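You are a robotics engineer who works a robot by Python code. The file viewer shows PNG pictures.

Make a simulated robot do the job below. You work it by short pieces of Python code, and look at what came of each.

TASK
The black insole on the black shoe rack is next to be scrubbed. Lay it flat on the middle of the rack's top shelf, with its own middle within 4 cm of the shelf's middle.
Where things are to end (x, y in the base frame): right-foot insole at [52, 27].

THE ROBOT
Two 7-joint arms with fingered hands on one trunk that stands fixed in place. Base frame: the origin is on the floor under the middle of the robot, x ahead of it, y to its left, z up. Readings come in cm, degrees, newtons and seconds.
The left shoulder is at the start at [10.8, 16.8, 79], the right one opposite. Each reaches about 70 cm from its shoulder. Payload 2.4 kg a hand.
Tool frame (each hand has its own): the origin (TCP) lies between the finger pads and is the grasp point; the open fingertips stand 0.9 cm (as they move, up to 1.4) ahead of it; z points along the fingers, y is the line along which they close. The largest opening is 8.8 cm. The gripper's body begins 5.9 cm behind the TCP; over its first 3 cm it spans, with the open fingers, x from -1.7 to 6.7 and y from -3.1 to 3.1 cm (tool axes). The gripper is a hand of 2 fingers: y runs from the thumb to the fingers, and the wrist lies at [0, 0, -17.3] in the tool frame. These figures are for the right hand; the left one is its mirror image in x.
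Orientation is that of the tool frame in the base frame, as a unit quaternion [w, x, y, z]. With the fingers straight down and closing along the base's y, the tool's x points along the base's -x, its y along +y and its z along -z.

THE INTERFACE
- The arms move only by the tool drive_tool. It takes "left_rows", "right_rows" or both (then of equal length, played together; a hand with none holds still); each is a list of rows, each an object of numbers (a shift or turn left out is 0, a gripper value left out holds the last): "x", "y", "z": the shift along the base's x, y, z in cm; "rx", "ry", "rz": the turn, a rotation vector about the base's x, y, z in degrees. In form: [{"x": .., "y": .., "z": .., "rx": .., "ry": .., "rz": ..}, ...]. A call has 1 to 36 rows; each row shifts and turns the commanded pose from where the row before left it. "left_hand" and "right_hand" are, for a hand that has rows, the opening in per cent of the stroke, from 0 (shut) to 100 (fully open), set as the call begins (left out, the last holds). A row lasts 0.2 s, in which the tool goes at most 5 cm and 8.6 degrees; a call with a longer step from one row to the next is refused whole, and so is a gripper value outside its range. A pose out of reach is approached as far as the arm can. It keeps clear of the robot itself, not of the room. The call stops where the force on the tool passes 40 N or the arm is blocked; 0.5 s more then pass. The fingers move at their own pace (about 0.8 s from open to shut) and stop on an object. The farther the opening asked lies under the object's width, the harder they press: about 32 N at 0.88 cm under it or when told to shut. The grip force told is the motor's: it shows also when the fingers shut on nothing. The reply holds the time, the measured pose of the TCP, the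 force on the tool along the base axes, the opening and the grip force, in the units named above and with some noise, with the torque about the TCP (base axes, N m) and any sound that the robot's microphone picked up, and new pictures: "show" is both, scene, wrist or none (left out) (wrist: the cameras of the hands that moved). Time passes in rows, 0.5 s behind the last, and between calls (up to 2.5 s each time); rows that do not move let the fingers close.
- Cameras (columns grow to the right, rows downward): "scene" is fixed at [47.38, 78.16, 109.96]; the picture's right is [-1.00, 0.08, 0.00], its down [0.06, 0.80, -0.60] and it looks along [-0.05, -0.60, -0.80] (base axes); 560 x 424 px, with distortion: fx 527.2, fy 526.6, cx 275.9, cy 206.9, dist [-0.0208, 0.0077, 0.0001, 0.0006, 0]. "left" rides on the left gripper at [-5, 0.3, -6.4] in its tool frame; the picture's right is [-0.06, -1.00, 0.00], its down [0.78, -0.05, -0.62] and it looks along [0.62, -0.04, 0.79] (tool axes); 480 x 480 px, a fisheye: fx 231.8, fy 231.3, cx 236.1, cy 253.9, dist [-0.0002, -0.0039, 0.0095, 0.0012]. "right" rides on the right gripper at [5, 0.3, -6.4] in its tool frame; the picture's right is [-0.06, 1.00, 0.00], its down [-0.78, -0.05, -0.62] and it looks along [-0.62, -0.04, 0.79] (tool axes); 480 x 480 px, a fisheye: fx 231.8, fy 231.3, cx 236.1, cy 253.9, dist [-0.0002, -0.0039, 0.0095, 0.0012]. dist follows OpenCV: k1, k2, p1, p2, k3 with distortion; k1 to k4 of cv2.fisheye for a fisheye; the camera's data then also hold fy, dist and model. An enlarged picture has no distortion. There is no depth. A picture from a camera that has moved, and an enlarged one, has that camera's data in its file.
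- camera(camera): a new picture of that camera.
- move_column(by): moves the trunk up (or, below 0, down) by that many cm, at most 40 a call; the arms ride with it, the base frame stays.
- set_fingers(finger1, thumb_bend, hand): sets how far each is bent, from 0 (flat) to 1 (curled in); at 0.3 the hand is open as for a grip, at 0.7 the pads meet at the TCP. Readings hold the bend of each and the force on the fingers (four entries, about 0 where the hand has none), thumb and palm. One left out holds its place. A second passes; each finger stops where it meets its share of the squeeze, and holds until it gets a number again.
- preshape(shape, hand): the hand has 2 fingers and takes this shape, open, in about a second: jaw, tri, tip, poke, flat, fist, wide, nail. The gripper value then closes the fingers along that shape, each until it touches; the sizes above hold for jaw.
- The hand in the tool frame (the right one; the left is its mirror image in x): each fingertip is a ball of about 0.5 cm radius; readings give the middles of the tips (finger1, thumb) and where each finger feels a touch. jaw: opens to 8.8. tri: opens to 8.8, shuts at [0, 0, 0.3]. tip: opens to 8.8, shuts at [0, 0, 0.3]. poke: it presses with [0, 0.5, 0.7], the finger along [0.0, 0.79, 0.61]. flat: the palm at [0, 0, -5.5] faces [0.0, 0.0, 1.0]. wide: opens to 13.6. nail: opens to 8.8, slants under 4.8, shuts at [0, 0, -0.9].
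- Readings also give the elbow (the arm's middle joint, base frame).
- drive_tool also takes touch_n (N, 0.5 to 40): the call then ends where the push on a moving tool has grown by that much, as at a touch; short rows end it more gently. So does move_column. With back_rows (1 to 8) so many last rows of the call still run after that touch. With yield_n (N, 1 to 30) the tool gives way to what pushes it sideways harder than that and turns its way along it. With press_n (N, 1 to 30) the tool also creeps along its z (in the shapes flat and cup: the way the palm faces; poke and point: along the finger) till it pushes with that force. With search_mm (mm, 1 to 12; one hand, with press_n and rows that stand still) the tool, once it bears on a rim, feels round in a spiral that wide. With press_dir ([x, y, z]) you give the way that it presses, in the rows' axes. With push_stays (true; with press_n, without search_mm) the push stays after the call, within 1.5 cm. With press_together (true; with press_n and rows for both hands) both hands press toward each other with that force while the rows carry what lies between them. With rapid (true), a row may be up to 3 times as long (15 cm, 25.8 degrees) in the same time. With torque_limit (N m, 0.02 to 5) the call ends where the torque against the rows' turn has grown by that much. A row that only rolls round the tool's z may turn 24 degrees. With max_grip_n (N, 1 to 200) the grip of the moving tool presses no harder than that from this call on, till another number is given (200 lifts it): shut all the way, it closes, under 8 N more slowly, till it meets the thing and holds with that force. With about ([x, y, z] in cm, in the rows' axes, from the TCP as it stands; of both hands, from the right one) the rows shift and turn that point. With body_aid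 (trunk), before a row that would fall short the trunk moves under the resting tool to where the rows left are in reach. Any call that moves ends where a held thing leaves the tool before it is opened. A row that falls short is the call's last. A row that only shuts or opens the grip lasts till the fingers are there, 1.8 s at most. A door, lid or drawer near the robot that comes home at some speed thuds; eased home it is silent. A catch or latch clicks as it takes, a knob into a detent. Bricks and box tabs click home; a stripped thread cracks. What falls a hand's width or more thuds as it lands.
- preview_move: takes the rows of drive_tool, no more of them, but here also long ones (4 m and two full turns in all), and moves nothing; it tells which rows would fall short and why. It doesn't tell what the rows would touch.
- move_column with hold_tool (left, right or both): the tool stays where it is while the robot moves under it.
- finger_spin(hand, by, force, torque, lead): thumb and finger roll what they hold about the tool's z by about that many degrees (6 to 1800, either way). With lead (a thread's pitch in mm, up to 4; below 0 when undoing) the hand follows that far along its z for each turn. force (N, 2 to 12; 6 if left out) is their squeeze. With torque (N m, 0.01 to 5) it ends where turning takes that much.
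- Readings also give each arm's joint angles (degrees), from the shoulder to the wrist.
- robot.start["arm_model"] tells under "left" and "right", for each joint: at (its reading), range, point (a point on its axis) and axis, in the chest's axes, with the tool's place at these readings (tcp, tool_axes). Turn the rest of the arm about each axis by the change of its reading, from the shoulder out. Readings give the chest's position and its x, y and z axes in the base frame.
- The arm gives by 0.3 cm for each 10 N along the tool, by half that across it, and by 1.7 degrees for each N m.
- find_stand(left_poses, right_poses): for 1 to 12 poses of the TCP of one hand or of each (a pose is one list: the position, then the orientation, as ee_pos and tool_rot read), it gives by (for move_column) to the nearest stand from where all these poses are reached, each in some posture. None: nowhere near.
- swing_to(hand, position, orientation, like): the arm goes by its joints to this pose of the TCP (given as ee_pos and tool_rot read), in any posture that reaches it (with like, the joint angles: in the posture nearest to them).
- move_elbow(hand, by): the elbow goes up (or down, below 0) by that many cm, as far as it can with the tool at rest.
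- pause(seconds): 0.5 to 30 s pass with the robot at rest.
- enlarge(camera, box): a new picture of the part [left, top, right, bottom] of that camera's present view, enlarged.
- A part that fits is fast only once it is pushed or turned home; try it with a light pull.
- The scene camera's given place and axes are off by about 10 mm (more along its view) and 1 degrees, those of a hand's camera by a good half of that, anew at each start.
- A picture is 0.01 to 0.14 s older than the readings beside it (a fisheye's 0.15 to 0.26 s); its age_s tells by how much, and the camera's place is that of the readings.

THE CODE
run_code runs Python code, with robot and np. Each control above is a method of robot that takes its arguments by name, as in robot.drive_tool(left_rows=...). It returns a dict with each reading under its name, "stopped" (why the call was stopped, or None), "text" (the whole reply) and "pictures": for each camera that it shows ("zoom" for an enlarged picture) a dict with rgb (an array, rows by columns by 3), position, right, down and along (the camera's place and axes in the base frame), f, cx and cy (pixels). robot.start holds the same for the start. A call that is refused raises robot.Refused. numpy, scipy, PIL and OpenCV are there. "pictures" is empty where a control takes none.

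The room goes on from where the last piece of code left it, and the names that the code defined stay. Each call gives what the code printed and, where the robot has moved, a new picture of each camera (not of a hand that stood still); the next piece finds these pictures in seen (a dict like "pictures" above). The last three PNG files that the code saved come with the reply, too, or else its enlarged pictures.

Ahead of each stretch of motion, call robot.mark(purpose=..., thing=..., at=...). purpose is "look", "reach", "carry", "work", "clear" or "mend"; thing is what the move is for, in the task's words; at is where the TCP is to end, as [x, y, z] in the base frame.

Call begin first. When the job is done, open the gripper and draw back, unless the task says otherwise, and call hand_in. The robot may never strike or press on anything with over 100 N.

Request:
begin()

```text
The code runs in /workdir/runs/start0.
clock: 0.0
left_ee_pos: [25.88, 29.99, 52.34]
left_tool_rot: [-0.002, 0.0, 1.0, 0.0]
left_contact_force: [-0.4, 0.1, -0.1]
left_torque: [-0.01, -0.02, -0.02]
left_grip_width: 8.77
left_finger_force: 0.1
left_shape: jaw
left_bend: [0.3, 0.3]
left_finger forces: [0.0, 0.0, 0.0, 0.0, 0.1, 0.1]
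left_fingertips: [[-0.03, 4.85, 0.24], [-0.01, -5.04, 0.29]]
left_joint angles: [-9.7, 39.7, 29.4, 143.1, 53.7, -115.2, 108.3]
left_elbow: [3.01, 35.03, 60.91]
right_ee_pos: [35.71, 2.32, 56.72]
right_tool_rot: [0.0, 0.0, 1.0, -0.001]
right_contact_force: [-0.6, -0.2, -0.6]
right_torque: [-0.01, -0.02, -0.01]
right_grip_width: 8.79
right_finger_force: 0.1
right_shape: jaw
right_bend: [0.3, 0.3]
right_finger forces: [0.0, 0.0, 0.0, 0.0, 0.0, 0.0]
right_fingertips: [[0.05, 4.95, 0.4], [0.0, -4.92, 0.33]]
right_joint angles: [76.3, 14.1, -67.4, 118.3, 63.9, -115.3, 1.4]
right_elbow: [33.48, -20.92, 64.78]
trunk travel left (down, up): [-2.5, 82.5]
chest position: [9.3, 0.16, 79.55]
chest axes: [[0.9334, -0.0006, -0.3589], [0.0002, 1.0, -0.0011], [0.3589, 0.001, 0.9334]]
at 0 s; pictures: scene, right, left
```

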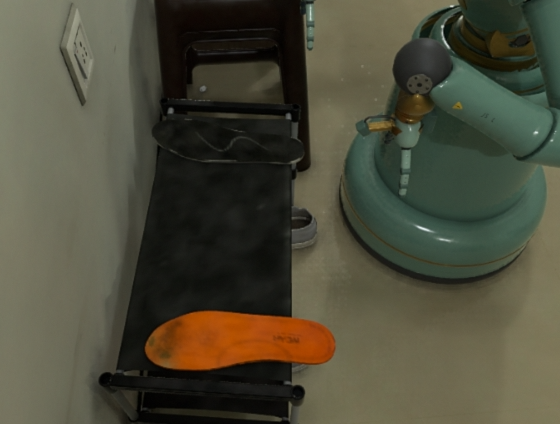

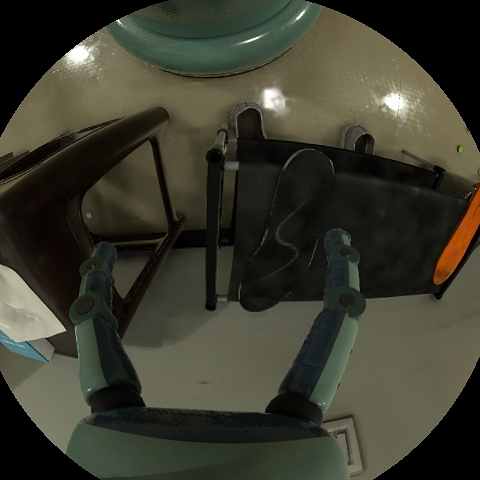

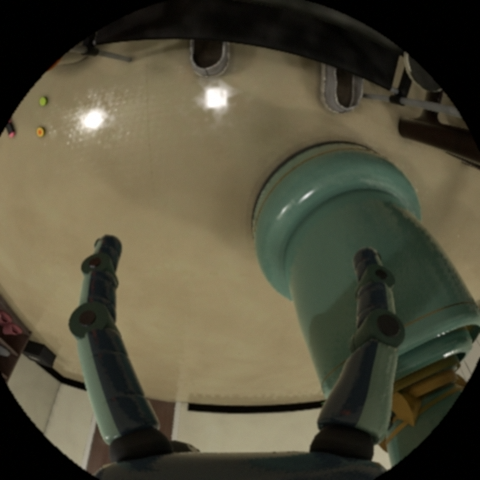

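```python
import numpy as np, cv2
from PIL import Image
s=robot.start
print(s.keys())
for k,v in s['pictures'].items():
    print(k,{a:(b if a!='rgb' else b.shape) for a,b in v.items()})
print(s['arm_model'])
z1=robot.enlarge(camera='scene',box=[140,80,320,200])
z2=robot.enlarge(camera='right',box=[190,110,370,330])
z3=robot.enlarge(camera='scene',box=[80,270,350,424])
for z in (z1,z2,z3): print({a:(b if a!='rgb' else b.shape) for a,b in z['pictures']['zoom'].items()})
```

```text
dict_keys(['stopped', 'text', 'clock', 'left_ee_pos', 'left_tool_rot', 'left_contact_force', 'left_torque', 'left_grip_width', 'left_finger_force', 'left_shape', 'left_bend', 'left_finger forces', 'left_fingertips', 'left_joint angles', 'left_elbow', 'right_ee_pos', 'right_tool_rot', 'right_contact_force', 'right_torque', 'right_grip_width', 'right_finger_force', 'right_shape', 'right_bend', 'right_finger forces', 'right_fingertips', 'right_joint angles', 'right_elbow', 'trunk travel left (down, up)', 'chest position', 'chest axes', 'pictures', 'arm_model'])
scene {'position': array([ 47.38,  78.16, 109.96]), 'right': array([-0.9971,  0.0757,  0.    ]), 'down': array([ 0.0606,  0.7983, -0.5992]), 'along': array([-0.0453, -0.5975, -0.8006]), 'f': 527.2, 'cx': 275.9, 'cy': 206.9, 'fy': 526.6, 'dist': array([-0.0208,  0.0077,  0.0001,  0.0006,  0.    ]), 'model': 'radial', 'age_s': 0.038, 'rgb': (424, 560, 3)}
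right {'position': array([30.66,  2.58, 63.05]), 'right': array([6.35e-02, 9.98e-01, 4.00e-04]), 'down': array([ 0.7854, -0.0502,  0.617 ]), 'along': array([ 0.6159, -0.0388, -0.7869]), 'f': 231.8, 'cx': 236.1, 'cy': 253.9, 'fy': 231.3, 'dist': array([-0.0002, -0.0039,  0.0095,  0.0012]), 'model': 'fisheye', 'age_s': 0.235, 'rgb': (480, 480, 3)}
left {'position': array([30.8 , 30.36, 58.72]), 'right': array([ 6.010e-02, -9.982e-01,  5.000e-04]), 'down': array([-0.7837, -0.0469,  0.6193]), 'along': array([-0.6182, -0.0377, -0.7851]), 'f': 231.8, 'cx': 236.1, 'cy': 253.9, 'fy': 231.3, 'dist': array([-0.0002, -0.0039,  0.0095,  0.0012]), 'model': 'fisheye', 'age_s': 0.199, 'rgb': (480, 480, 3)}
{'left': {'at': [-9.68, 39.74, 29.45, 143.12, 53.7, -115.16, 108.31], 'range': [[-66.0, 170.0], [-23.0, 147.0], [-147.0, 147.0], [2.0, 144.0], [-164.0, 164.0], [-115.0, 115.0], [-172.0, 172.0]], 'point': [[1.69, 10.28, -0.02], [1.69, 16.69, -0.02], [0.66, 21.88, -6.16], [0.76, 35.04, -20.05], [7.73, 34.65, -15.29], [18.72, 29.81, -3.3], [20.71, 29.82, -8.42]], 'axis': [[0.0004, -1.0, -0.0011], [0.9864, 0.0006, -0.1644], [0.1267, -0.6401, 0.7578], [0.3937, -0.6687, -0.6307], [-0.6477, 0.2851, -0.7065], [-0.2926, -0.9493, -0.1148], [-0.3612, -0.0014, 0.9325]], 'slides': [False, False, False, False, False, False, False], 'tcp': [24.98, 29.83, -19.44], 'tool_axes': [[-0.9325, 0.0002, -0.3612], [-0.0003, 1.0, 0.0014], [0.3612, 0.0014, -0.9325]]}, 'right': {'at': [76.29, 14.09, -67.43, 118.27, 63.9, -115.28, 1.4], 'range': [[-66.0, 170.0], [-23.0, 147.0], [-147.0, 147.0], [2.0, 144.0], [-164.0, 164.0], [-115.0, 115.0], [-172.0, 172.0]], 'point': [[1.7, -10.46, -0.05], [1.7, -16.87, -0.05], [9.35, -18.84, -1.89], [28.05, -20.98, -5.3], [29.33, -13.18, -2.31], [26.35, 2.15, 4.32], [28.34, 2.16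, -0.8]], 'axis': [[0.0004, -1.0, -0.0011], [-0.2334, 0.0009, -0.9724], [0.9432, -0.2429, -0.2267], [0.1248, -0.3732, 0.9193], [-0.1756, 0.9036, 0.3906], [0.9318, 0.0246, 0.3621], [0.3621, 0.0007, -0.9321]], 'slides': [False, False, False, False, False, False, False], 'tcp': [32.62, 2.16, -11.81], 'tool_axes': [[-0.9321, -0.0002, -0.3621], [-0.0005, 1.0, 0.0006], [0.3621, 0.0007, -0.9321]]}}
{'position': array([ 47.38,  78.16, 109.96]), 'right': array([-0.9971,  0.0757,  0.    ]), 'down': array([ 0.0606,  0.7983, -0.5992]), 'along': array([-0.0453, -0.5975, -0.8006]), 'f': 1636.0, 'cx': 422.9, 'cy': 418.5, 'age_s': 0.038, 'rgb': (420, 560, 3)}
{'position': array([30.66,  2.58, 63.05]), 'right': array([6.35e-02, 9.98e-01, 4.00e-04]), 'down': array([ 0.7854, -0.0502,  0.617 ]), 'along': array([ 0.6159, -0.0388, -0.7869]), 'f': 393.9, 'cx': 133.9, 'cy': 326.9, 'age_s': 0.235, 'rgb': (480, 480, 3)}
{'position': array([ 47.38,  78.16, 109.96]), 'right': array([-0.9971,  0.0757,  0.    ]), 'down': array([ 0.0606,  0.7983, -0.5992]), 'along': array([-0.0453, -0.5975, -0.8006]), 'f': 1087.5, 'cx': 406.7, 'cy': -36.1, 'age_s': 0.038, 'rgb': (420, 560, 3)}
at 0 s; pictures: 002_zoom.png, 003_zoom.png, 004_zoom.png
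```

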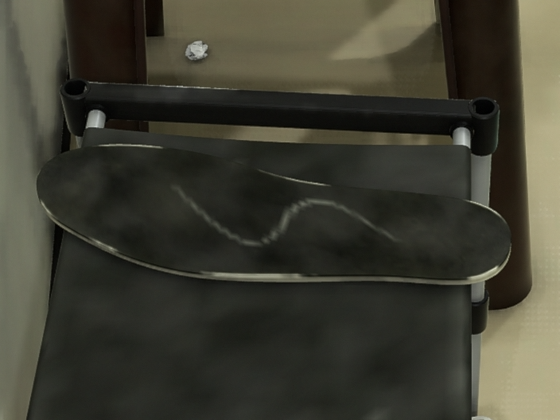

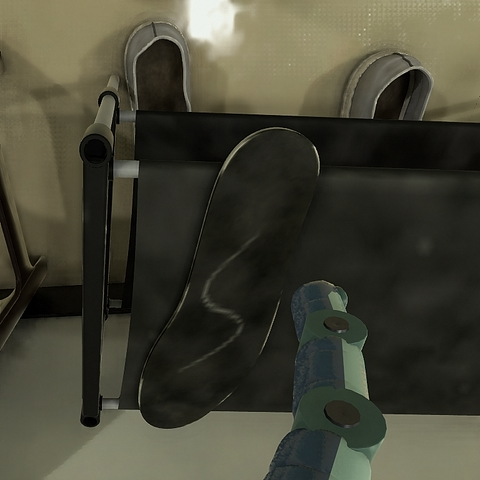

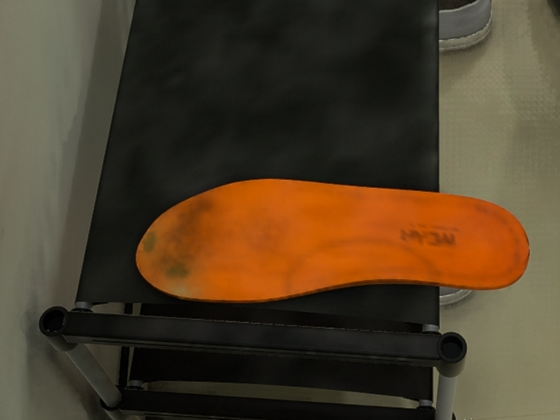

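```python
def ray(p,uv):
    uv=np.array(uv,float).reshape(-1,1,2)
    K=np.array([[p['f'],0,p['cx']],[0,p.get('fy',p['f']),p['cy']],[0,0,1]])
    if p.get('model')=='fisheye': n=cv2.fisheye.undistortPoints(uv,K,np.array(p['dist']).reshape(4,1))
    elif 'dist' in p: n=cv2.undistortPoints(uv,K,np.array(p['dist']))
    else: n=cv2.undistortPoints(uv,K,np.zeros(5))
    n=n.reshape(-1,2)
    d=n[:,:1]*p['right']+n[:,1:]*p['down']+p['along']
    return d/np.linalg.norm(d,axis=1,keepdims=True)
def tri(*obs):
    A=np.zeros((3,3));b=np.zeros(3);L=[]
    for p,uv in obs:
        d=ray(p,uv)[0];M=np.eye(3)-np.outer(d,d);A+=M;b+=M@p['position'];L.append((M,p['position']))
    X=np.linalg.solve(A,b)
    return X.round(2),[round(float(np.linalg.norm(M@(X-o))),2) for M,o in L]
def onz(p,uv,z):
    d=ray(p,uv);t=(z-p['position'][2])/d[:,2]
    return p['position']+d*t[:,None]
def proj(p,X):
    X=np.array(X,float).reshape(-1,3)-p['position']
    c=np.stack([X@p['right'],X@p['down'],X@p['along']],1)
    K=np.array([[p['f'],0,p['cx']],[0,p.get('fy',p['f']),p['cy']],[0,0,1]])
    if p.get('model')=='fisheye': u=cv2.fisheye.projectPoints(c.reshape(-1,1,3),np.zeros(3),np.zeros(3),K,np.array(p['dist']))[0]
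    else: u=cv2.projectPoints(c,np.zeros(3),np.zeros(3),K,np.array(p.get('dist',np.zeros(5))))[0]
    return u.reshape(-1,2)
Z1,Z2,Z3=[z['pictures']['zoom'] for z in (z1,z2,z3)]
S0,R0,L0=[s['pictures'][k] for k in ('scene','right','left')]
print('near post',tri((Z1,(485,107)),(Z2,(95,149))))
print('far post',tri((Z1,(73,88)),(Z2,(89,420))))
print('S apex1',tri((Z1,(264,242)),(Z2,(240,324))))
print('S apex2',tri((Z1,(303,203)),(Z2,(205,296))))
print('S end near',tri((Z1,(400,241)),(Z2,(256,236))))
print('S end far',tri((Z1,(176,187)),(Z2,(182,369))))
print('heel',tri((Z1,(510,243)),(Z2,(283,128))))
print('toe',tri((Z1,(37,187)),(Z2,(165,428))))
print('cloth corner near',tri((Z1,(470,147)),(Z2,(140,162))))
print('cloth corner far',tri((Z1,(86,128)),(Z2,(120,408))))
def gam(rgb,g=0.55): return (255*(rgb/255.)**g).astype(np.uint8)
za=robot.enlarge(camera='scene',box=[235,100,325,190])['pictures']['zoom']
zb=robot.enlarge(camera='right',box=[260,125,360,225])['pictures']['zoom']
zc=robot.enlarge(camera='right',box=[340,110,480,320])['pictures']['zoom']
Image.fromarray(gam(za['rgb'])).save('a.png');Image.fromarray(gam(zb['rgb'])).save('b.png');Image.fromarray(gam(zc['rgb'])).save('c.png')
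```

```text
near post (array([37.09, -0.29, 37.62]), [0.36, 0.36])
far post (array([63.8 , -4.51, 36.86]), [0.52, 0.52])
S apex1 (array([51.59, 10.04, 37.1 ]), [0.32, 0.32])
S apex2 (array([48.96,  6.94, 36.9 ]), [0.54, 0.54])
S end near (array([43.5 , 10.41, 37.12]), [0.15, 0.15])
S end far (array([56.85,  5.16, 37.02]), [0.52, 0.52])
heel (array([36.71, 11.11, 37.12]), [0.31, 0.31])
toe (array([65.85,  3.61, 36.41]), [0.23, 0.23])
cloth corner near (array([38.27,  2.39, 36.75]), [0.37, 0.37])
cloth corner far (array([62.83, -1.19, 36.32]), [0.58, 0.58])
at 0 s; pictures: a.png, b.png, c.png
```

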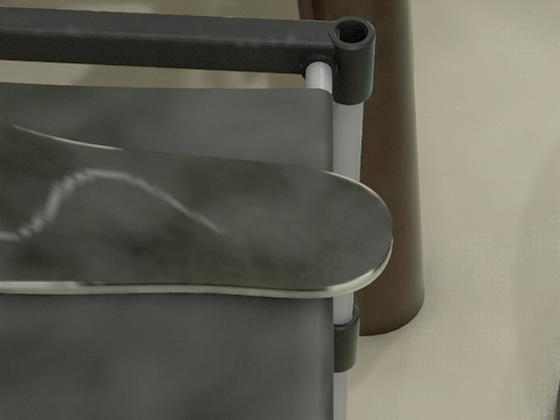

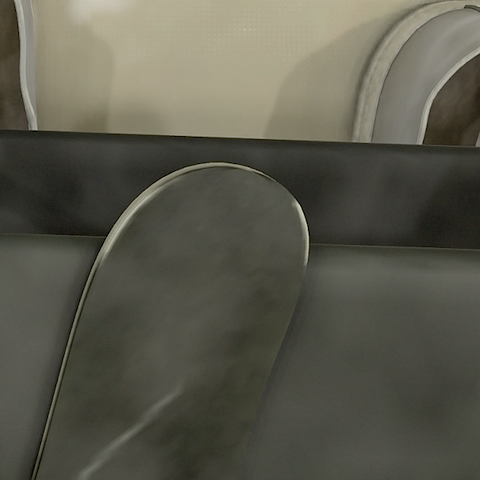

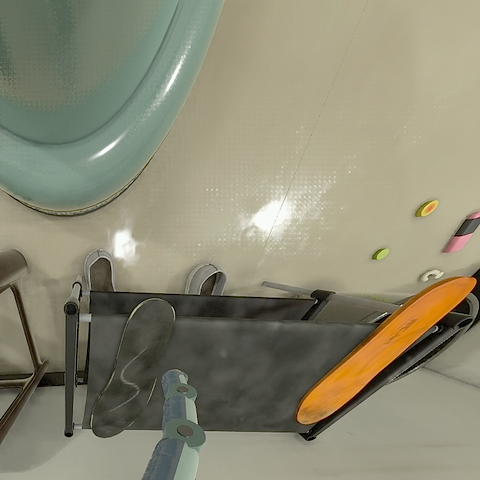

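```python
def topview(p,z,x0=28,x1=72,y0=-8,y1=64,sc=12):
    xs=np.arange(x1,x0,-1/sc);ys=np.arange(y1,y0,-1/sc)
    Y,X=np.meshgrid(ys,xs)
    u=proj(p,np.stack([X.ravel(),Y.ravel(),np.full(X.size,z)],1)).reshape(X.shape+(2,)).astype(np.float32)
    im=gam(cv2.remap(p['rgb'],u[...,0],u[...,1],cv2.INTER_CUBIC),0.6).copy()
    for x in range(int(np.ceil(x0/5))*5,int(x1),5):
        for y in range(int(np.ceil(y0/5))*5,int(y1),5):
            cv2.circle(im,(int((y1-y)*sc),int((x1-x)*sc)),1,(255,255,0),-1)
        cv2.putText(im,str(x),(0,int((x1-x)*sc)),0,0.4,(255,255,0))
    for y in range(int(np.ceil(y0/5))*5,int(y1),5): cv2.putText(im,str(y),(int((y1-y)*sc),12),0,0.4,(255,255,0))
    return im
Image.fromarray(topview(S0,36.9)).save('a.png');Image.fromarray(topview(R0,36.9)).save('b.png')
Image.fromarray(np.hstack([topview(Z1,37,30,70,-5,20,18),topview(Z2,37,30,70,-5,20,18)])).save('c.png')
print(onz(Z3,[(53,320),(452,346)],37.5),onz(Z1,[(485,107),(73,88)],37.5))
```

```text
[[69.10342107 51.93858997 37.5       ]
 [42.68310287 55.66817528 37.5       ]] [[37.38596776 -0.64507161 37.5       ]
 [63.98353078 -4.47341278 37.5       ]]
at 0 s; pictures: a.png, b.png, c.png
```

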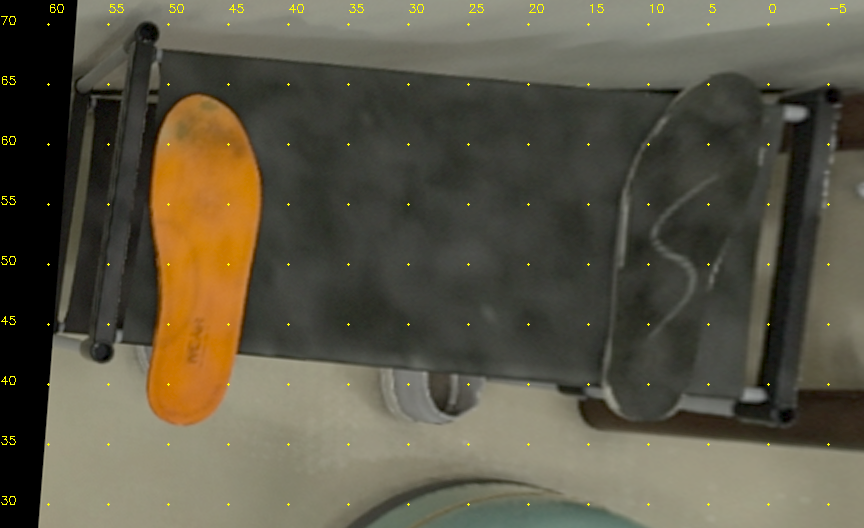

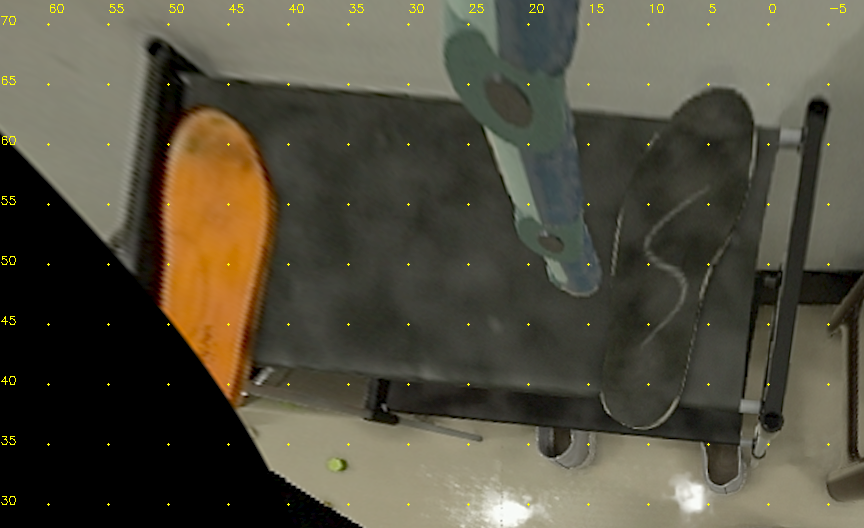

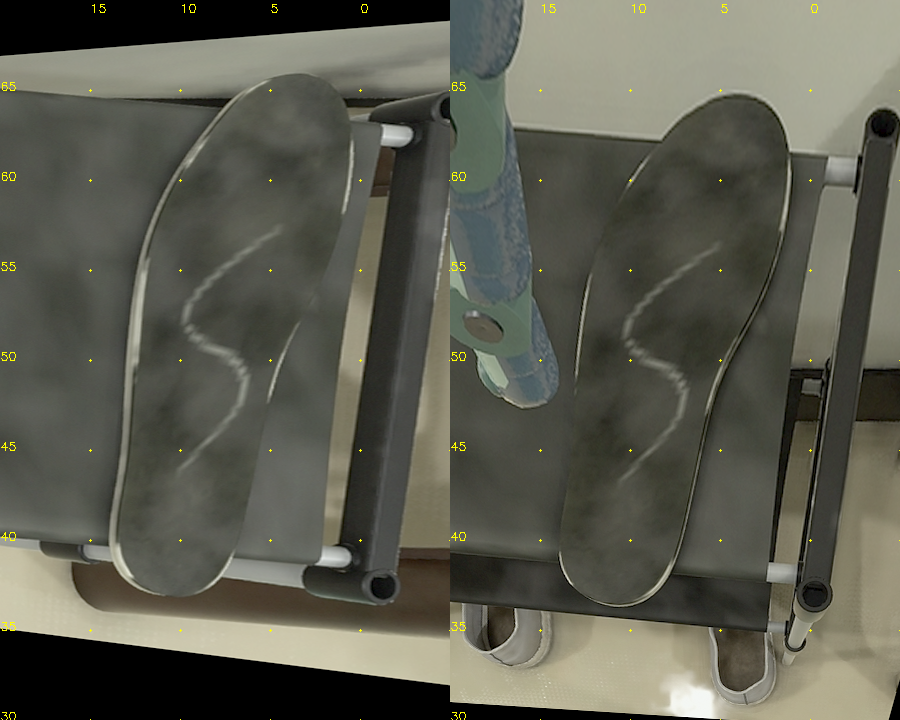

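```python
from scipy.spatial.transform import Rotation as Rot
def q2R(q): return Rot.from_quat([q[1],q[2],q[3],q[0]])
def R2q(R): x,y,z,w=R.as_quat(); return [float(w),float(x),float(y),float(z)]
def level(yaw,up,pitch=0):
    a=np.radians(yaw);p=np.radians(pitch)
    z=np.array([np.cos(a)*np.cos(p),np.sin(a)*np.cos(p),-np.sin(p)]);y=up*np.array([np.cos(a)*np.sin(p),np.sin(a)*np.sin(p),np.cos(p)])
    return Rot.from_matrix(np.stack([np.cross(y,z),y,z],1))
def mkrows(poses):
    rows=[]
    for (p0,r0),(p1,r1) in zip(poses[:-1],poses[1:]):
        d=np.array(p1)-np.array(p0);rv=np.degrees((r1*r0.inv()).as_rotvec())
        rows.append(dict(zip(('x','y','z','rx','ry','rz'),map(float,[*d,*rv]))))
    return rows
def lin(p0,r0,p1,r1,n):
    rv=(r1*r0.inv()).as_rotvec()
    return [(np.array(p0)+(np.array(p1)-np.array(p0))*t,Rot.from_rotvec(rv*t)*r0) for t in np.linspace(0,1,n+1)]
for hand in ('left','right'):
  for up in (1,-1):
    p0=np.array(s[hand+'_ee_pos']);r0=q2R(s[hand+'_tool_rot']);r1=level(-14,up)
    P=lin(p0,r0,[33.5,11.8,36.8],r1,20)+[(np.array(p),r1) for p in ([37.8,10.7,36.8],[37.8,10.7,40],[38,15,40],[38.3,20,40],[38.6,25,40],[39,30,40],[39,30,36.8],[34,31,36.8])]
    r=robot.preview_move(**{hand+'_rows':mkrows(P)})
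    print(hand,up,r['text'],'\n')
print('skirting',onz(Z2,[(10,318),(60,317)],0),onz(R0,[(190,247),(230,246)],0))
print('socket',tri((S0,(75,5)),(R0,(352,420))))
```

```text
left 1 left hand would fall short: row 1, 2, 3, 4, 5, 6, 7, 8, 9, 10, 11, 12, 13, 14, 15, 16, 17, 18, 19, 20, 21, 22, 23 (row 1: joint 4 at its end (1 is at the shoulder); short by 0.6 cm and 3.0 degrees; another posture of the arm reaches the last pose; with body_aid the robot looks for a place from which the rows are in reach)
left fingertips at the last pose, as now bent (base frame): [[34.1, 30.8, 41.7], [34.1, 30.8, 31.8]] 

left -1 every row is in reach
left fingertips at the last pose, as now bent (base frame): [[34.1, 30.8, 31.9], [34.1, 30.8, 41.8]] 

right 1 right hand would fall short: row 13, 14, 15, 16, 17, 18, 19, 20, 21, 22, 23, 24, 25, 26, 27, 28 (row 13: the arm would meet the robot's body; short by 0.6 cm and 3.0 degrees; no clear posture reaches the last pose from here; with body_aid the robot looks for a place from which the rows are in reach)
right fingertips at the last pose, as now bent (base frame): [[34.3, 30.7, 41.7], [34.2, 30.8, 31.9]] 

right -1 right hand would fall short: row 13, 14, 15, 16, 17, 18, 19, 20, 21, 22, 23, 24, 25, 26, 27, 28 (row 13: joint 2, 6 at its end (1 is at the shoulder); short by 0.8 cm and 4.0 degrees; no clear posture reaches the last pose from here; with body_aid the robot looks for a place from which the rows are in reach)
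right fingertips at the last pose, as now bent (base frame): [[34.3, 30.7, 31.9], [34.2, 30.8, 41.7]] 

skirting [[ 76.17285617 -25.09573295   0.        ]
 [ 76.56353625 -15.08021616   0.        ]] [[ 76.00019242 -16.0840436    0.        ]
 [ 76.49518111  -2.3644347    0.        ]]
socket (array([67.83, 14.51, 64.02]), [6.4, 6.4])
at 0 s; pictures: scene
```

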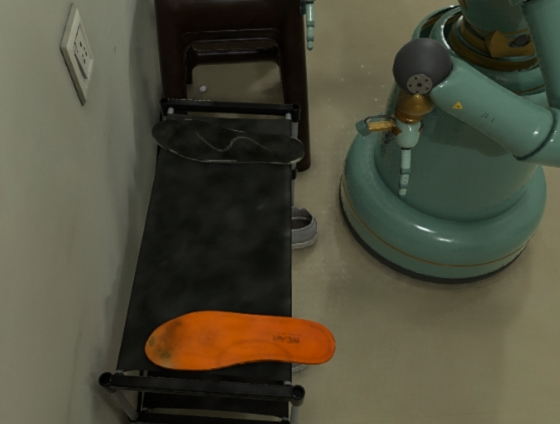

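```python
def ease(n,a=0.2):
    t=(np.arange(n)+0.5)/n;v=np.minimum(1,np.minimum(t,1-t)/a+0.15);return np.r_[0,np.cumsum(v)/v.sum()]
def smooth(p0,r0,p1,r1,n):
    rv=(r1*r0.inv()).as_rotvec()
    return [(np.array(p0)+(np.array(p1)-np.array(p0))*t,Rot.from_rotvec(rv*t)*r0) for t in ease(n)]
RG=level(-13,-1)
pre=np.array([33.5,11.7,36.8])
rows=mkrows(smooth(s['left_ee_pos'],q2R(s['left_tool_rot']),pre,RG,20))
print(max(np.linalg.norm([r['rx'],r['ry'],r['rz']]) for r in rows))
pv=robot.preview_move(left_rows=rows);print(pv['text'])
if 'every row is in reach' in pv['text']:
    robot.mark(purpose='reach',thing='black insole',at=pre.tolist())
    r=robot.drive_tool(left_rows=rows,left_hand=40)
    print(r['text'])
```

```text
6.5843603869986955
every row is in reach
left fingertips at the last pose, as now bent (base frame): [[33.5, 11.5, 31.9], [33.5, 11.5, 41.8]]
clock: 5.5
left_ee_pos: [33.24, 11.53, 36.75]
left_tool_rot: [-0.443, 0.441, -0.552, 0.552]
left_contact_force: [0.2, -0.2, 0.4]
left_torque: [-0.01, 0.04, 0.0]
left_grip_width: 3.4
left_finger_force: 0.2
left_shape: jaw
left_bend: [0.54, 0.55]
left_finger forces: [0.1, 0.0, 0.0, 0.0, 0.0, 0.0]
left_fingertips: [[0.03, 2.24, 0.36], [0.03, -2.26, 0.4]]
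left_joint angles: [0.5, 27.8, -43.7, 83.6, 51.7, 50.7, 146.4]
left_elbow: [4.28, 27.63, 54.93]
right_ee_pos: [35.73, 2.31, 56.74]
right_tool_rot: [-0.001, 0.0, 1.0, -0.001]
right_contact_force: [0.1, 0.1, 0.5]
right_torque: [0.02, -0.02, -0.01]
right_grip_width: 8.79
right_finger_force: 0.1
right_shape: jaw
right_bend: [0.3, 0.3]
right_finger forces: [0.0, 0.0, 0.1, 0.1, 0.0, 0.1]
right_fingertips: [[0.05, 4.95, 0.4], [0.02, -5.03, 0.36]]
right_joint angles: [76.5, 13.9, -67.3, 118.2, 64.1, -115.5, 1.5]
right_elbow: [33.71, -20.88, 64.25]
left joints allow a turn about the tool's z of: [90.0, -30.0]
trunk travel left (down, up): [-2.5, 82.5]
chest position: [9.32, 0.1, 79.43]
chest axes: [[0.9329, -0.0002, -0.36], [0.0, 1.0, -0.0006], [0.36, 0.0005, 0.9329]]
at 5 s; pictures: scene, left
```

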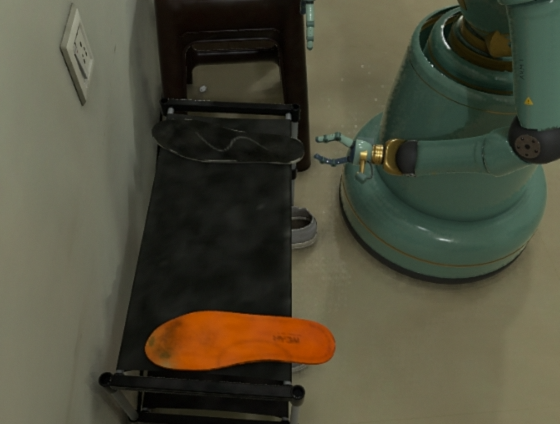

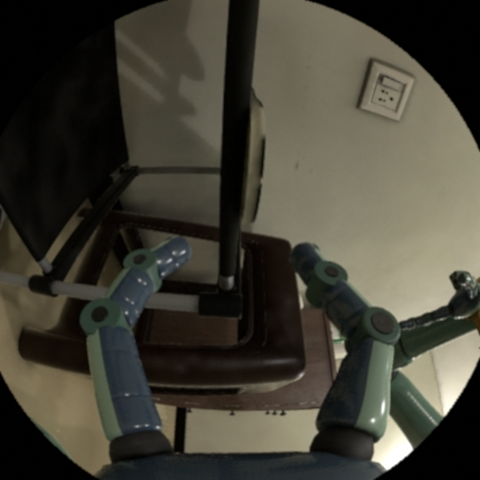

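```python
L1=seen['left'];S1=seen['scene']
zl=robot.enlarge(camera='left',box=[150,70,350,330])['pictures']['zoom']
zs=robot.enlarge(camera='scene',box=[265,110,375,190])['pictures']['zoom']
print({a:(b if a!='rgb' else b.shape) for a,b in zl.items()})
def tips(r):
    R=q2R(r['left_tool_rot']);return np.array(r['left_ee_pos'])+R.apply(r['left_fingertips'])
T=tips(r);print(T,proj(zl,T),proj(zs,T))
def up2(p,pts=[],k=2):
    im=cv2.resize(gam(p['rgb']),None,fx=k,fy=k,interpolation=cv2.INTER_CUBIC)
    for u in (proj(p,pts) if len(pts) else []): cv2.circle(im,(int((u[0]+.5)*k),int((u[1]+.5)*k)),3,(255,0,0),-1)
    return Image.fromarray(im)
up2(zl,T).save('a.png');up2(zs,T).save('b.png')
```

```text
{'position': array([28.03, 17.89, 36.27]), 'right': array([0.0122, 0.0611, 0.9981]), 'down': array([-0.7744, -0.6308,  0.0481]), 'along': array([ 0.6325, -0.7736,  0.0396]), 'f': 316.3, 'cx': 208.2, 'cy': 361.6, 'age_s': 0.179, 'rgb': (480, 480, 3)}
[[33.58967428 11.42597108 34.51057912]
 [33.61877171 11.4092701  39.01063183]] [[130.19761787 349.897765  ]
 [296.16835203 357.65120069]] [[286.42998806 263.41307101]
 [294.13249714 180.06648286]]
at 5 s; pictures: a.png, b.png
```

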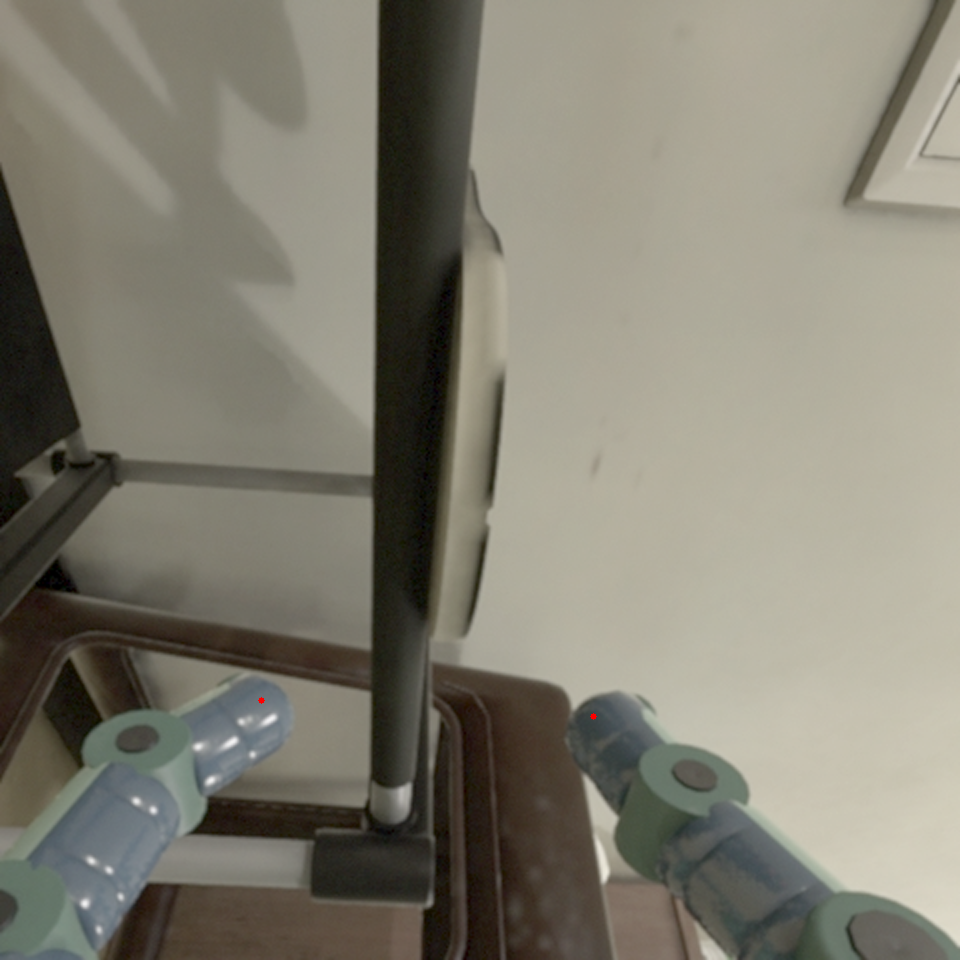

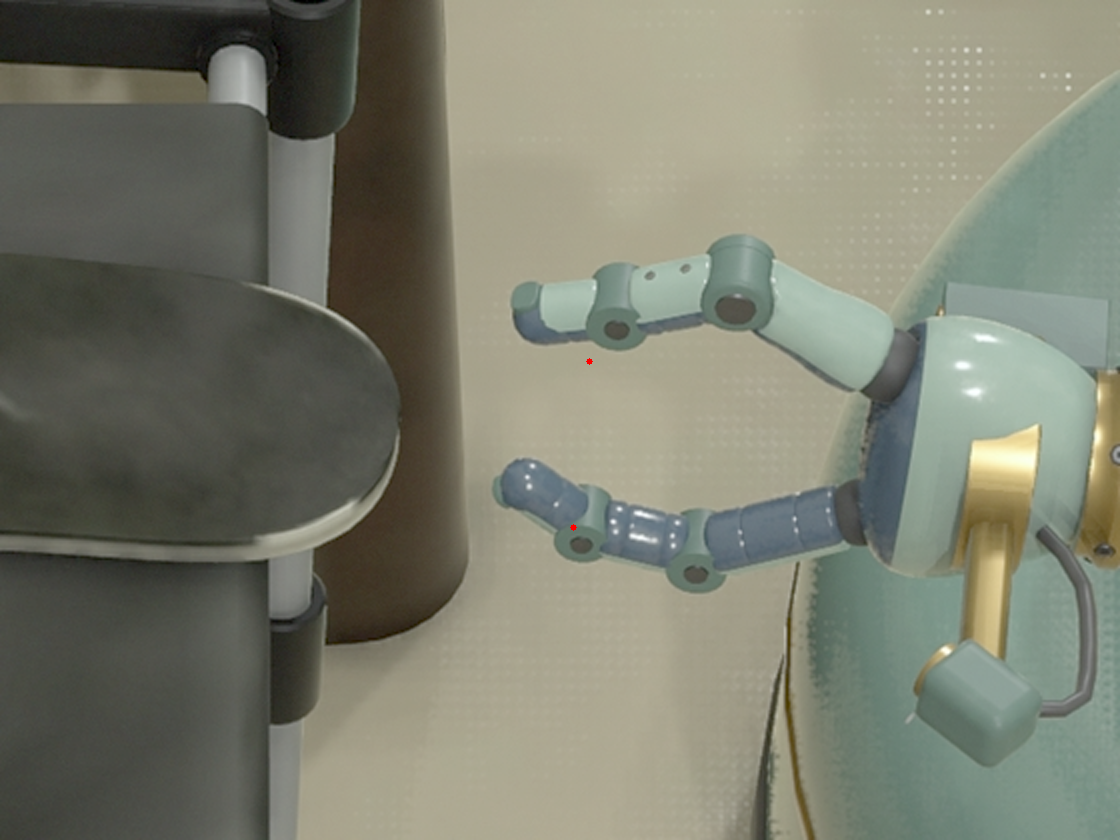

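```python
def corr(p,Rc):
    q=dict(p)
    for k in ('right','down','along'): q[k]=Rc.apply(p[k])
    return q
h=lambda *a:[((u+.5)/2-.5,(v+.5)/2-.5) for u,v in a]
d_obs=ray(zs,h((527,485),(541,314))).mean(0);d_true=(T-zs['position']).mean(0)
d_obs/=np.linalg.norm(d_obs);d_true/=np.linalg.norm(d_true)
Rc=Rot.from_rotvec(np.cross(d_obs,d_true));print(np.degrees(Rc.as_rotvec()))
zsc=corr(zs,Rc);Z1c=corr(Z1,Rc);Z3c=corr(Z3,Rc);S1c=corr(S1,Rc)
print('heel outline',onz(zsc,h((250,284),(320,307),(375,350),(399,410),(385,465),(330,515),(250,541),(100,537),(100,262)),37.55).round(2))
print('rail edge',onz(zsc,h((267,125),(268,250),(270,600),(271,830)),36.5).round(2))
print('post',tri((zsc,h((313,0))[0]),(zl,h((432,868))[0])))
P=np.vstack([onz(Z3c,[(53,320),(452,346)],37.8),onz(Z1c,[(485,107),(73,88)],37.8)]);print('posts',P.round(2),P.mean(0))
out=[(37,187),(45,165),(75,149),(130,145),(190,153),(260,168),(330,186),(400,193),(460,199),(495,212),(510,243),(500,265),(470,279),(400,276),(330,276),(260,276),(200,273),(140,262),(90,240),(55,217)]
O=onz(Z1c,out,37.45)[:,:2];m=cv2.moments(O.astype(np.float32));print('centroid',m['m10']/m['m00'],m['m01']/m['m00'],cv2.minAreaRect(O.astype(np.float32)))
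# outline tangents seen by the hand camera
for uv in h((450,638),(485,250)): print(ray(zl,uv))
print(proj(zl,onz(zsc,h((250,284),(320,307),(375,350),(399,410),(385,465),(330,515),(250,541),(100,537),(100,262)),37.55))*2)
```

```text
[ 0.50565982  0.30386711 -0.37222536]
heel outline [[38.65  8.84 37.55]
 [37.41  9.53 37.55]
 [36.51 10.68 37.55]
 [36.24 12.2  37.55]
 [36.65 13.52 37.55]
 [37.77 14.64 37.55]
 [39.26 15.15 37.55]
 [41.93 14.84 37.55]
 [41.38  8.07 37.55]]
rail edge [[37.78  3.65 36.5 ]
 [38.09  6.98 36.5 ]
 [38.92 15.66 36.5 ]
 [39.43 20.9  36.5 ]]
post (array([36.52,  1.2 , 37.54]), [0.19, 0.19])
posts [[68.36 52.67 37.8 ]
 [42.19 56.48 37.8 ]
 [36.63  1.07 37.8 ]
 [62.82 -2.69 37.8 ]] [52.50112944 26.88160769 37.8       ]
centroid 51.198922030642755 9.207307409154888 ((50.83953857421875, 9.77603530883789), (9.367115020751953, 29.321626663208008), 72.35857391357422)
[[ 0.73036693 -0.6778181   0.08442023]]
[[ 0.96795197 -0.23500693  0.08854794]]
[[455.66682846 610.4461468 ]
 [461.15315346 625.32941064]
 [470.5505681  610.19689932]
 [483.96542699 545.42580962]
 [495.84749779 448.62131511]
 [503.24178667 329.48211735]
 [501.40748141 252.39522825]
 [487.62968673 227.14052043]
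 [449.42902836 562.76204593]]
at 5 s; pictures: none, as the robot has not moved
```

```python
G=np.array([37.3,12.05,37.25])
p0=np.array(r['left_ee_pos']);R0_=q2R(r['left_tool_rot'])
rows=mkrows(smooth(p0,R0_,G,R0_,7))
robot.mark(purpose='reach',thing='black insole',at=G.tolist())
r=robot.drive_tool(left_rows=rows,left_hand=24,touch_n=4)
def rep(r):
    print({k:r[k] for k in r if k.startswith('left') or k in('stopped','clock')})
    print([l for l in r['text'].split('\n') if not l.startswith(('left_','right_','chest','trunk'))])
rep(r)
zl=robot.enlarge(camera='left',box=[150,130,350,330])['pictures']['zoom']
zs=robot.enlarge(camera='scene',box=[255,110,365,190])['pictures']['zoom']
T=tips(r);print(T)
up2(zl,T).save('a.png');up2(corr(zs,Rc),T).save('b.png')
```

```text
{'stopped': None, 'clock': 8.4, 'left_ee_pos': [37.39, 12.07, 37.24], 'left_tool_rot': [-0.443, 0.441, -0.552, 0.552], 'left_contact_force': [-1.3, 0.4, -0.5], 'left_torque': [0.02, 0.01, 0.0], 'left_grip_width': 1.99, 'left_finger_force': 0.0, 'left_shape': 'jaw', 'left_bend': [0.61, 0.61], 'left_finger forces': [0.0, 0.0, 0.0, 0.0, 0.0, 0.0], 'left_fingertips': [[-0.06, 1.54, 0.3], [0.02, -1.59, 0.25]], 'left_joint angles': [5.3, 27.6, -41.9, 83.3, 53.8, 45.4, 146.6], 'left_elbow': [6.29, 27.66, 54.7], "left joints allow a turn about the tool's z of": [120.0, -30.0]}
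['clock: 8.4', "left joints allow a turn about the tool's z of: [120.0, -30.0]"]
[[37.69925912 12.06567488 35.70066895]
 [37.62606714 11.99301028 38.83039143]]
at 8 s; pictures: scene, left, a.png, b.png
```

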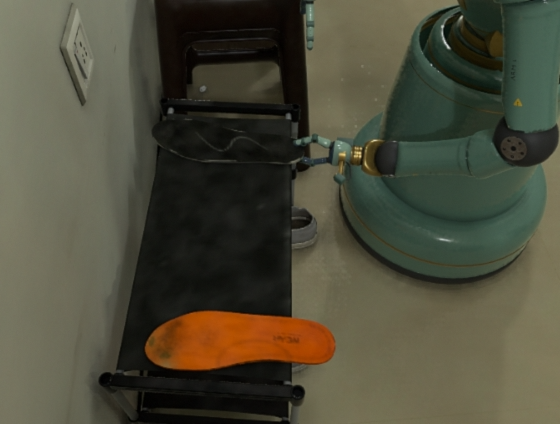

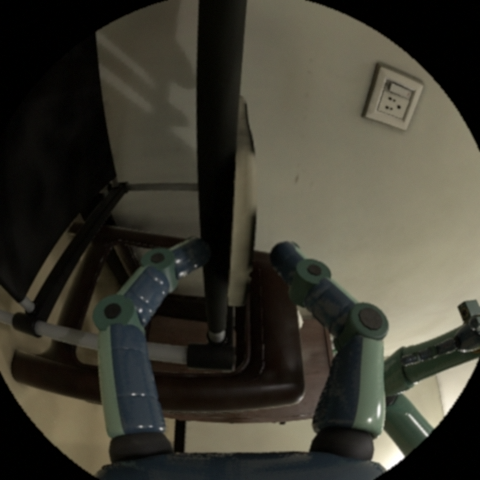

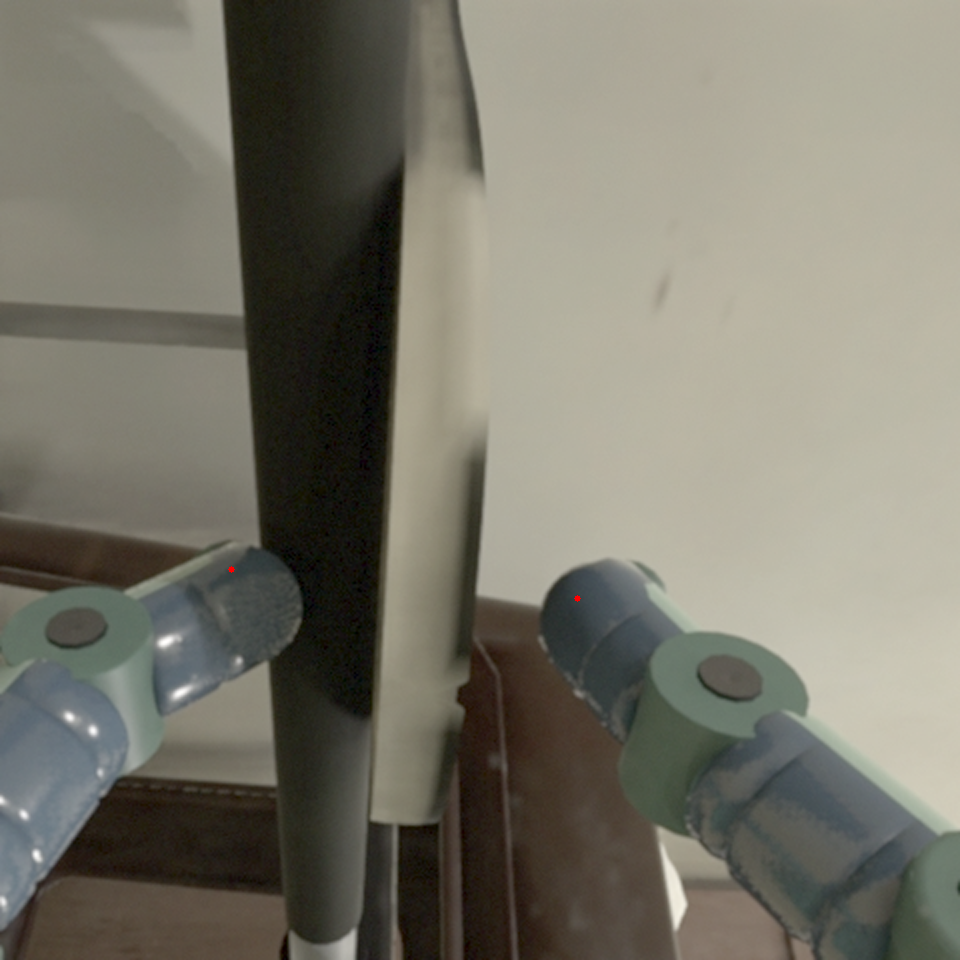

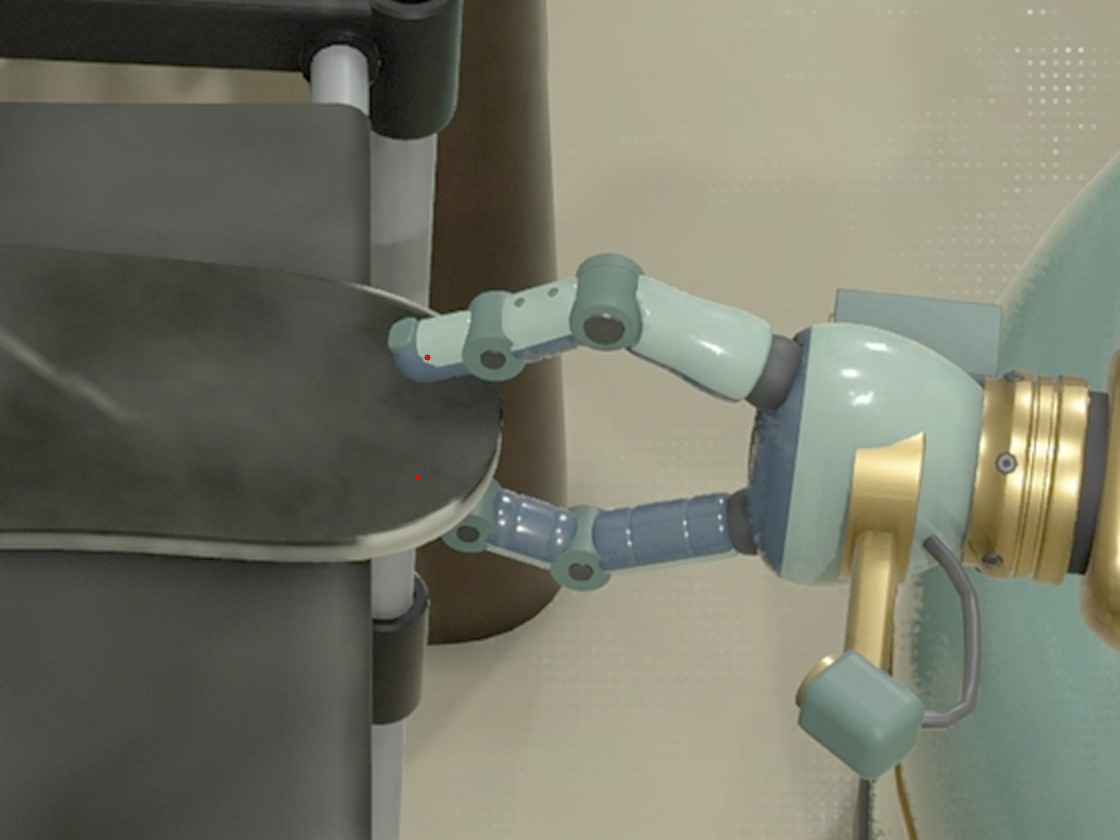

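```python
robot.mark(purpose='reach',thing='black insole',at=G.tolist())
r=robot.drive_tool(left_rows=[{}],left_hand=0)
rep(r)
zl=robot.enlarge(camera='left',box=[150,130,350,330])['pictures']['zoom']
zs=robot.enlarge(camera='scene',box=[140,80,365,200])['pictures']['zoom']
up2(zl).save('a.png');up2(zs).save('b.png')
```

```text
{'stopped': None, 'clock': 9.7, 'left_ee_pos': [37.4, 12.07, 37.25], 'left_tool_rot': [0.443, -0.441, 0.552, -0.551], 'left_contact_force': [0.2, 0.2, 0.0], 'left_mean force': [-0.21, -0.06, 0.09], 'left_torque': [0.0, 0.02, 0.02], 'left_grip_width': 0.01, 'left_finger_force': 32.3, 'left_shape': 'jaw', 'left_bend': [0.65, 0.7], 'left_finger forces': [0.0, 0.0, 0.0, 0.0, 0.0, 0.0], 'left_fingertips': [[-0.05, 0.85, 0.54], [0.01, -0.33, 0.47]], 'left_joint angles': [5.3, 27.6, -41.9, 83.3, 53.8, 45.4, 146.6], 'left_elbow': [6.29, 27.66, 54.7], "left joints allow a turn about the tool's z of": [120.0, -30.0]}
['clock: 9.7', "left joints allow a turn about the tool's z of: [120.0, -30.0]"]
at 10 s; pictures: scene, left, a.png, b.png
```

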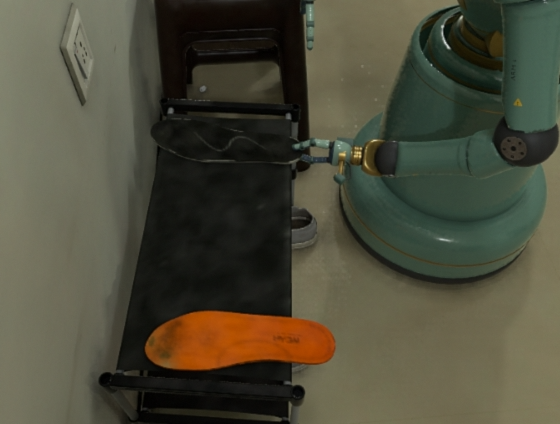

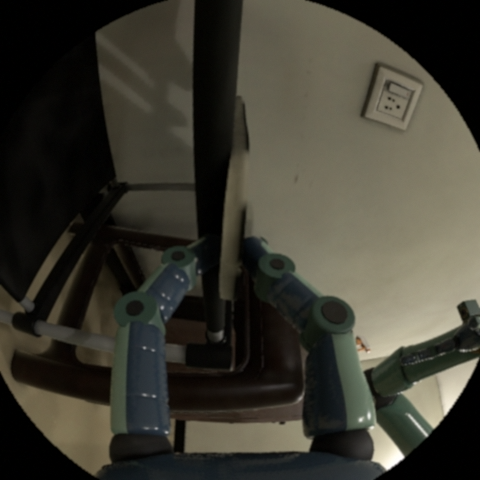

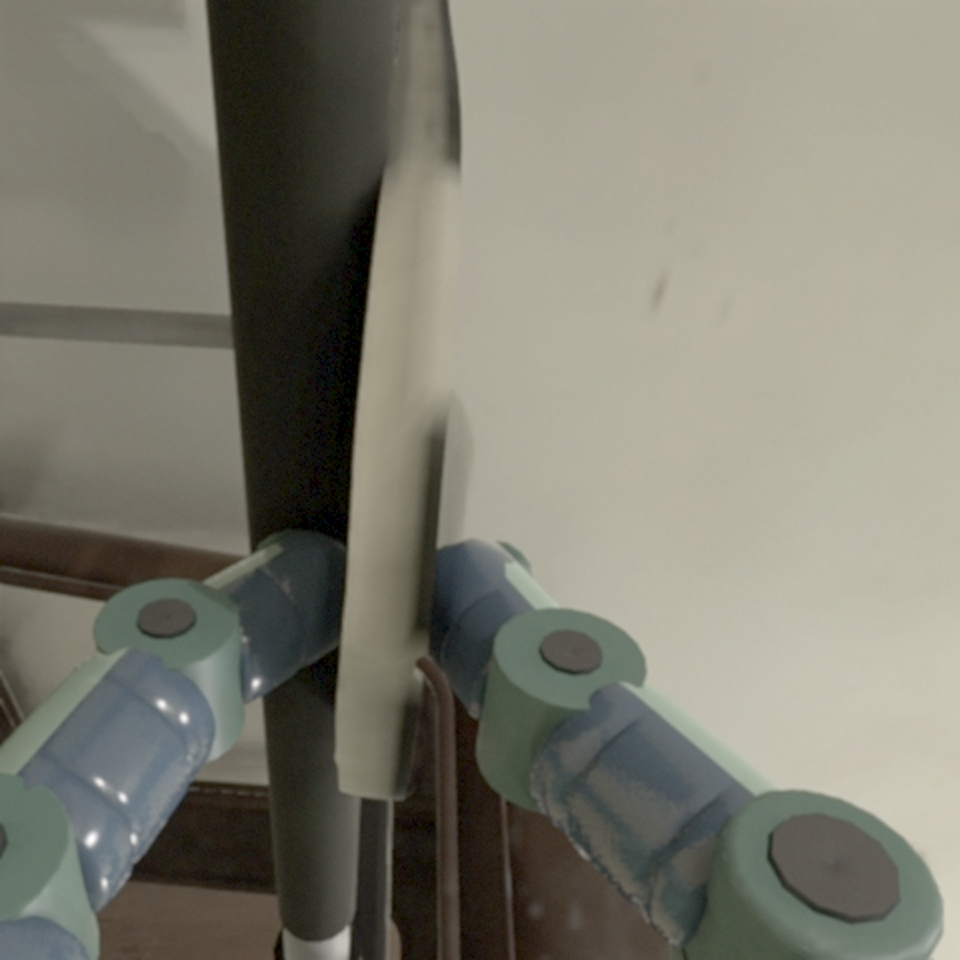

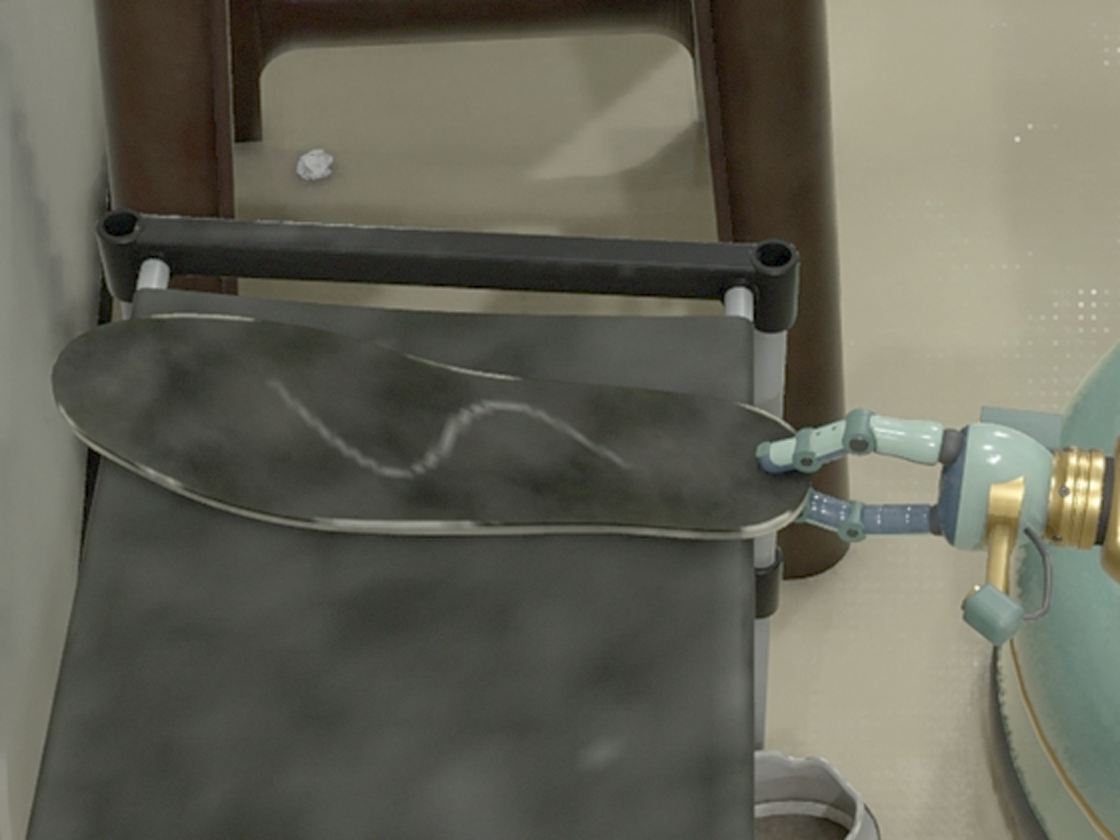

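```python
robot.mark(purpose='carry',thing='black insole',at=[37.4,12.1,40.3])
r=robot.drive_tool(left_rows=[{'z':z} for z in (0.3,0.6,0.8,0.8,0.5)])
rep(r)
zl=robot.enlarge(camera='left',box=[110,50,350,330])['pictures']['zoom']
zs=robot.enlarge(camera='scene',box=[140,80,365,200])['pictures']['zoom']
up2(zl).save('a.png');up2(zs).save('b.png')
```

```text
{'stopped': None, 'clock': 11.2, 'left_ee_pos': [37.35, 12.34, 40.25], 'left_tool_rot': [0.443, -0.441, 0.552, -0.551], 'left_contact_force': [0.7, -0.8, -0.1], 'left_torque': [0.01, -0.01, -0.02], 'left_grip_width': 0.12, 'left_finger_force': 31.9, 'left_shape': 'jaw', 'left_bend': [0.68, 0.7], 'left_finger forces': [0.1, 0.0, 0.0, 0.0, 0.1, 0.1], 'left_fingertips': [[0.0, 0.77, 0.26], [0.07, -0.09, 0.12]], 'left_joint angles': [1.1, 29.8, -38.1, 93.7, 57.4, 40.5, 140.8], 'left_elbow': [4.79, 28.71, 55.24], "left joints allow a turn about the tool's z of": [120.0, -40.0]}
['clock: 11.2', "left joints allow a turn about the tool's z of: [120.0, -40.0]"]
at 11 s; pictures: scene, left, a.png, b.png
```

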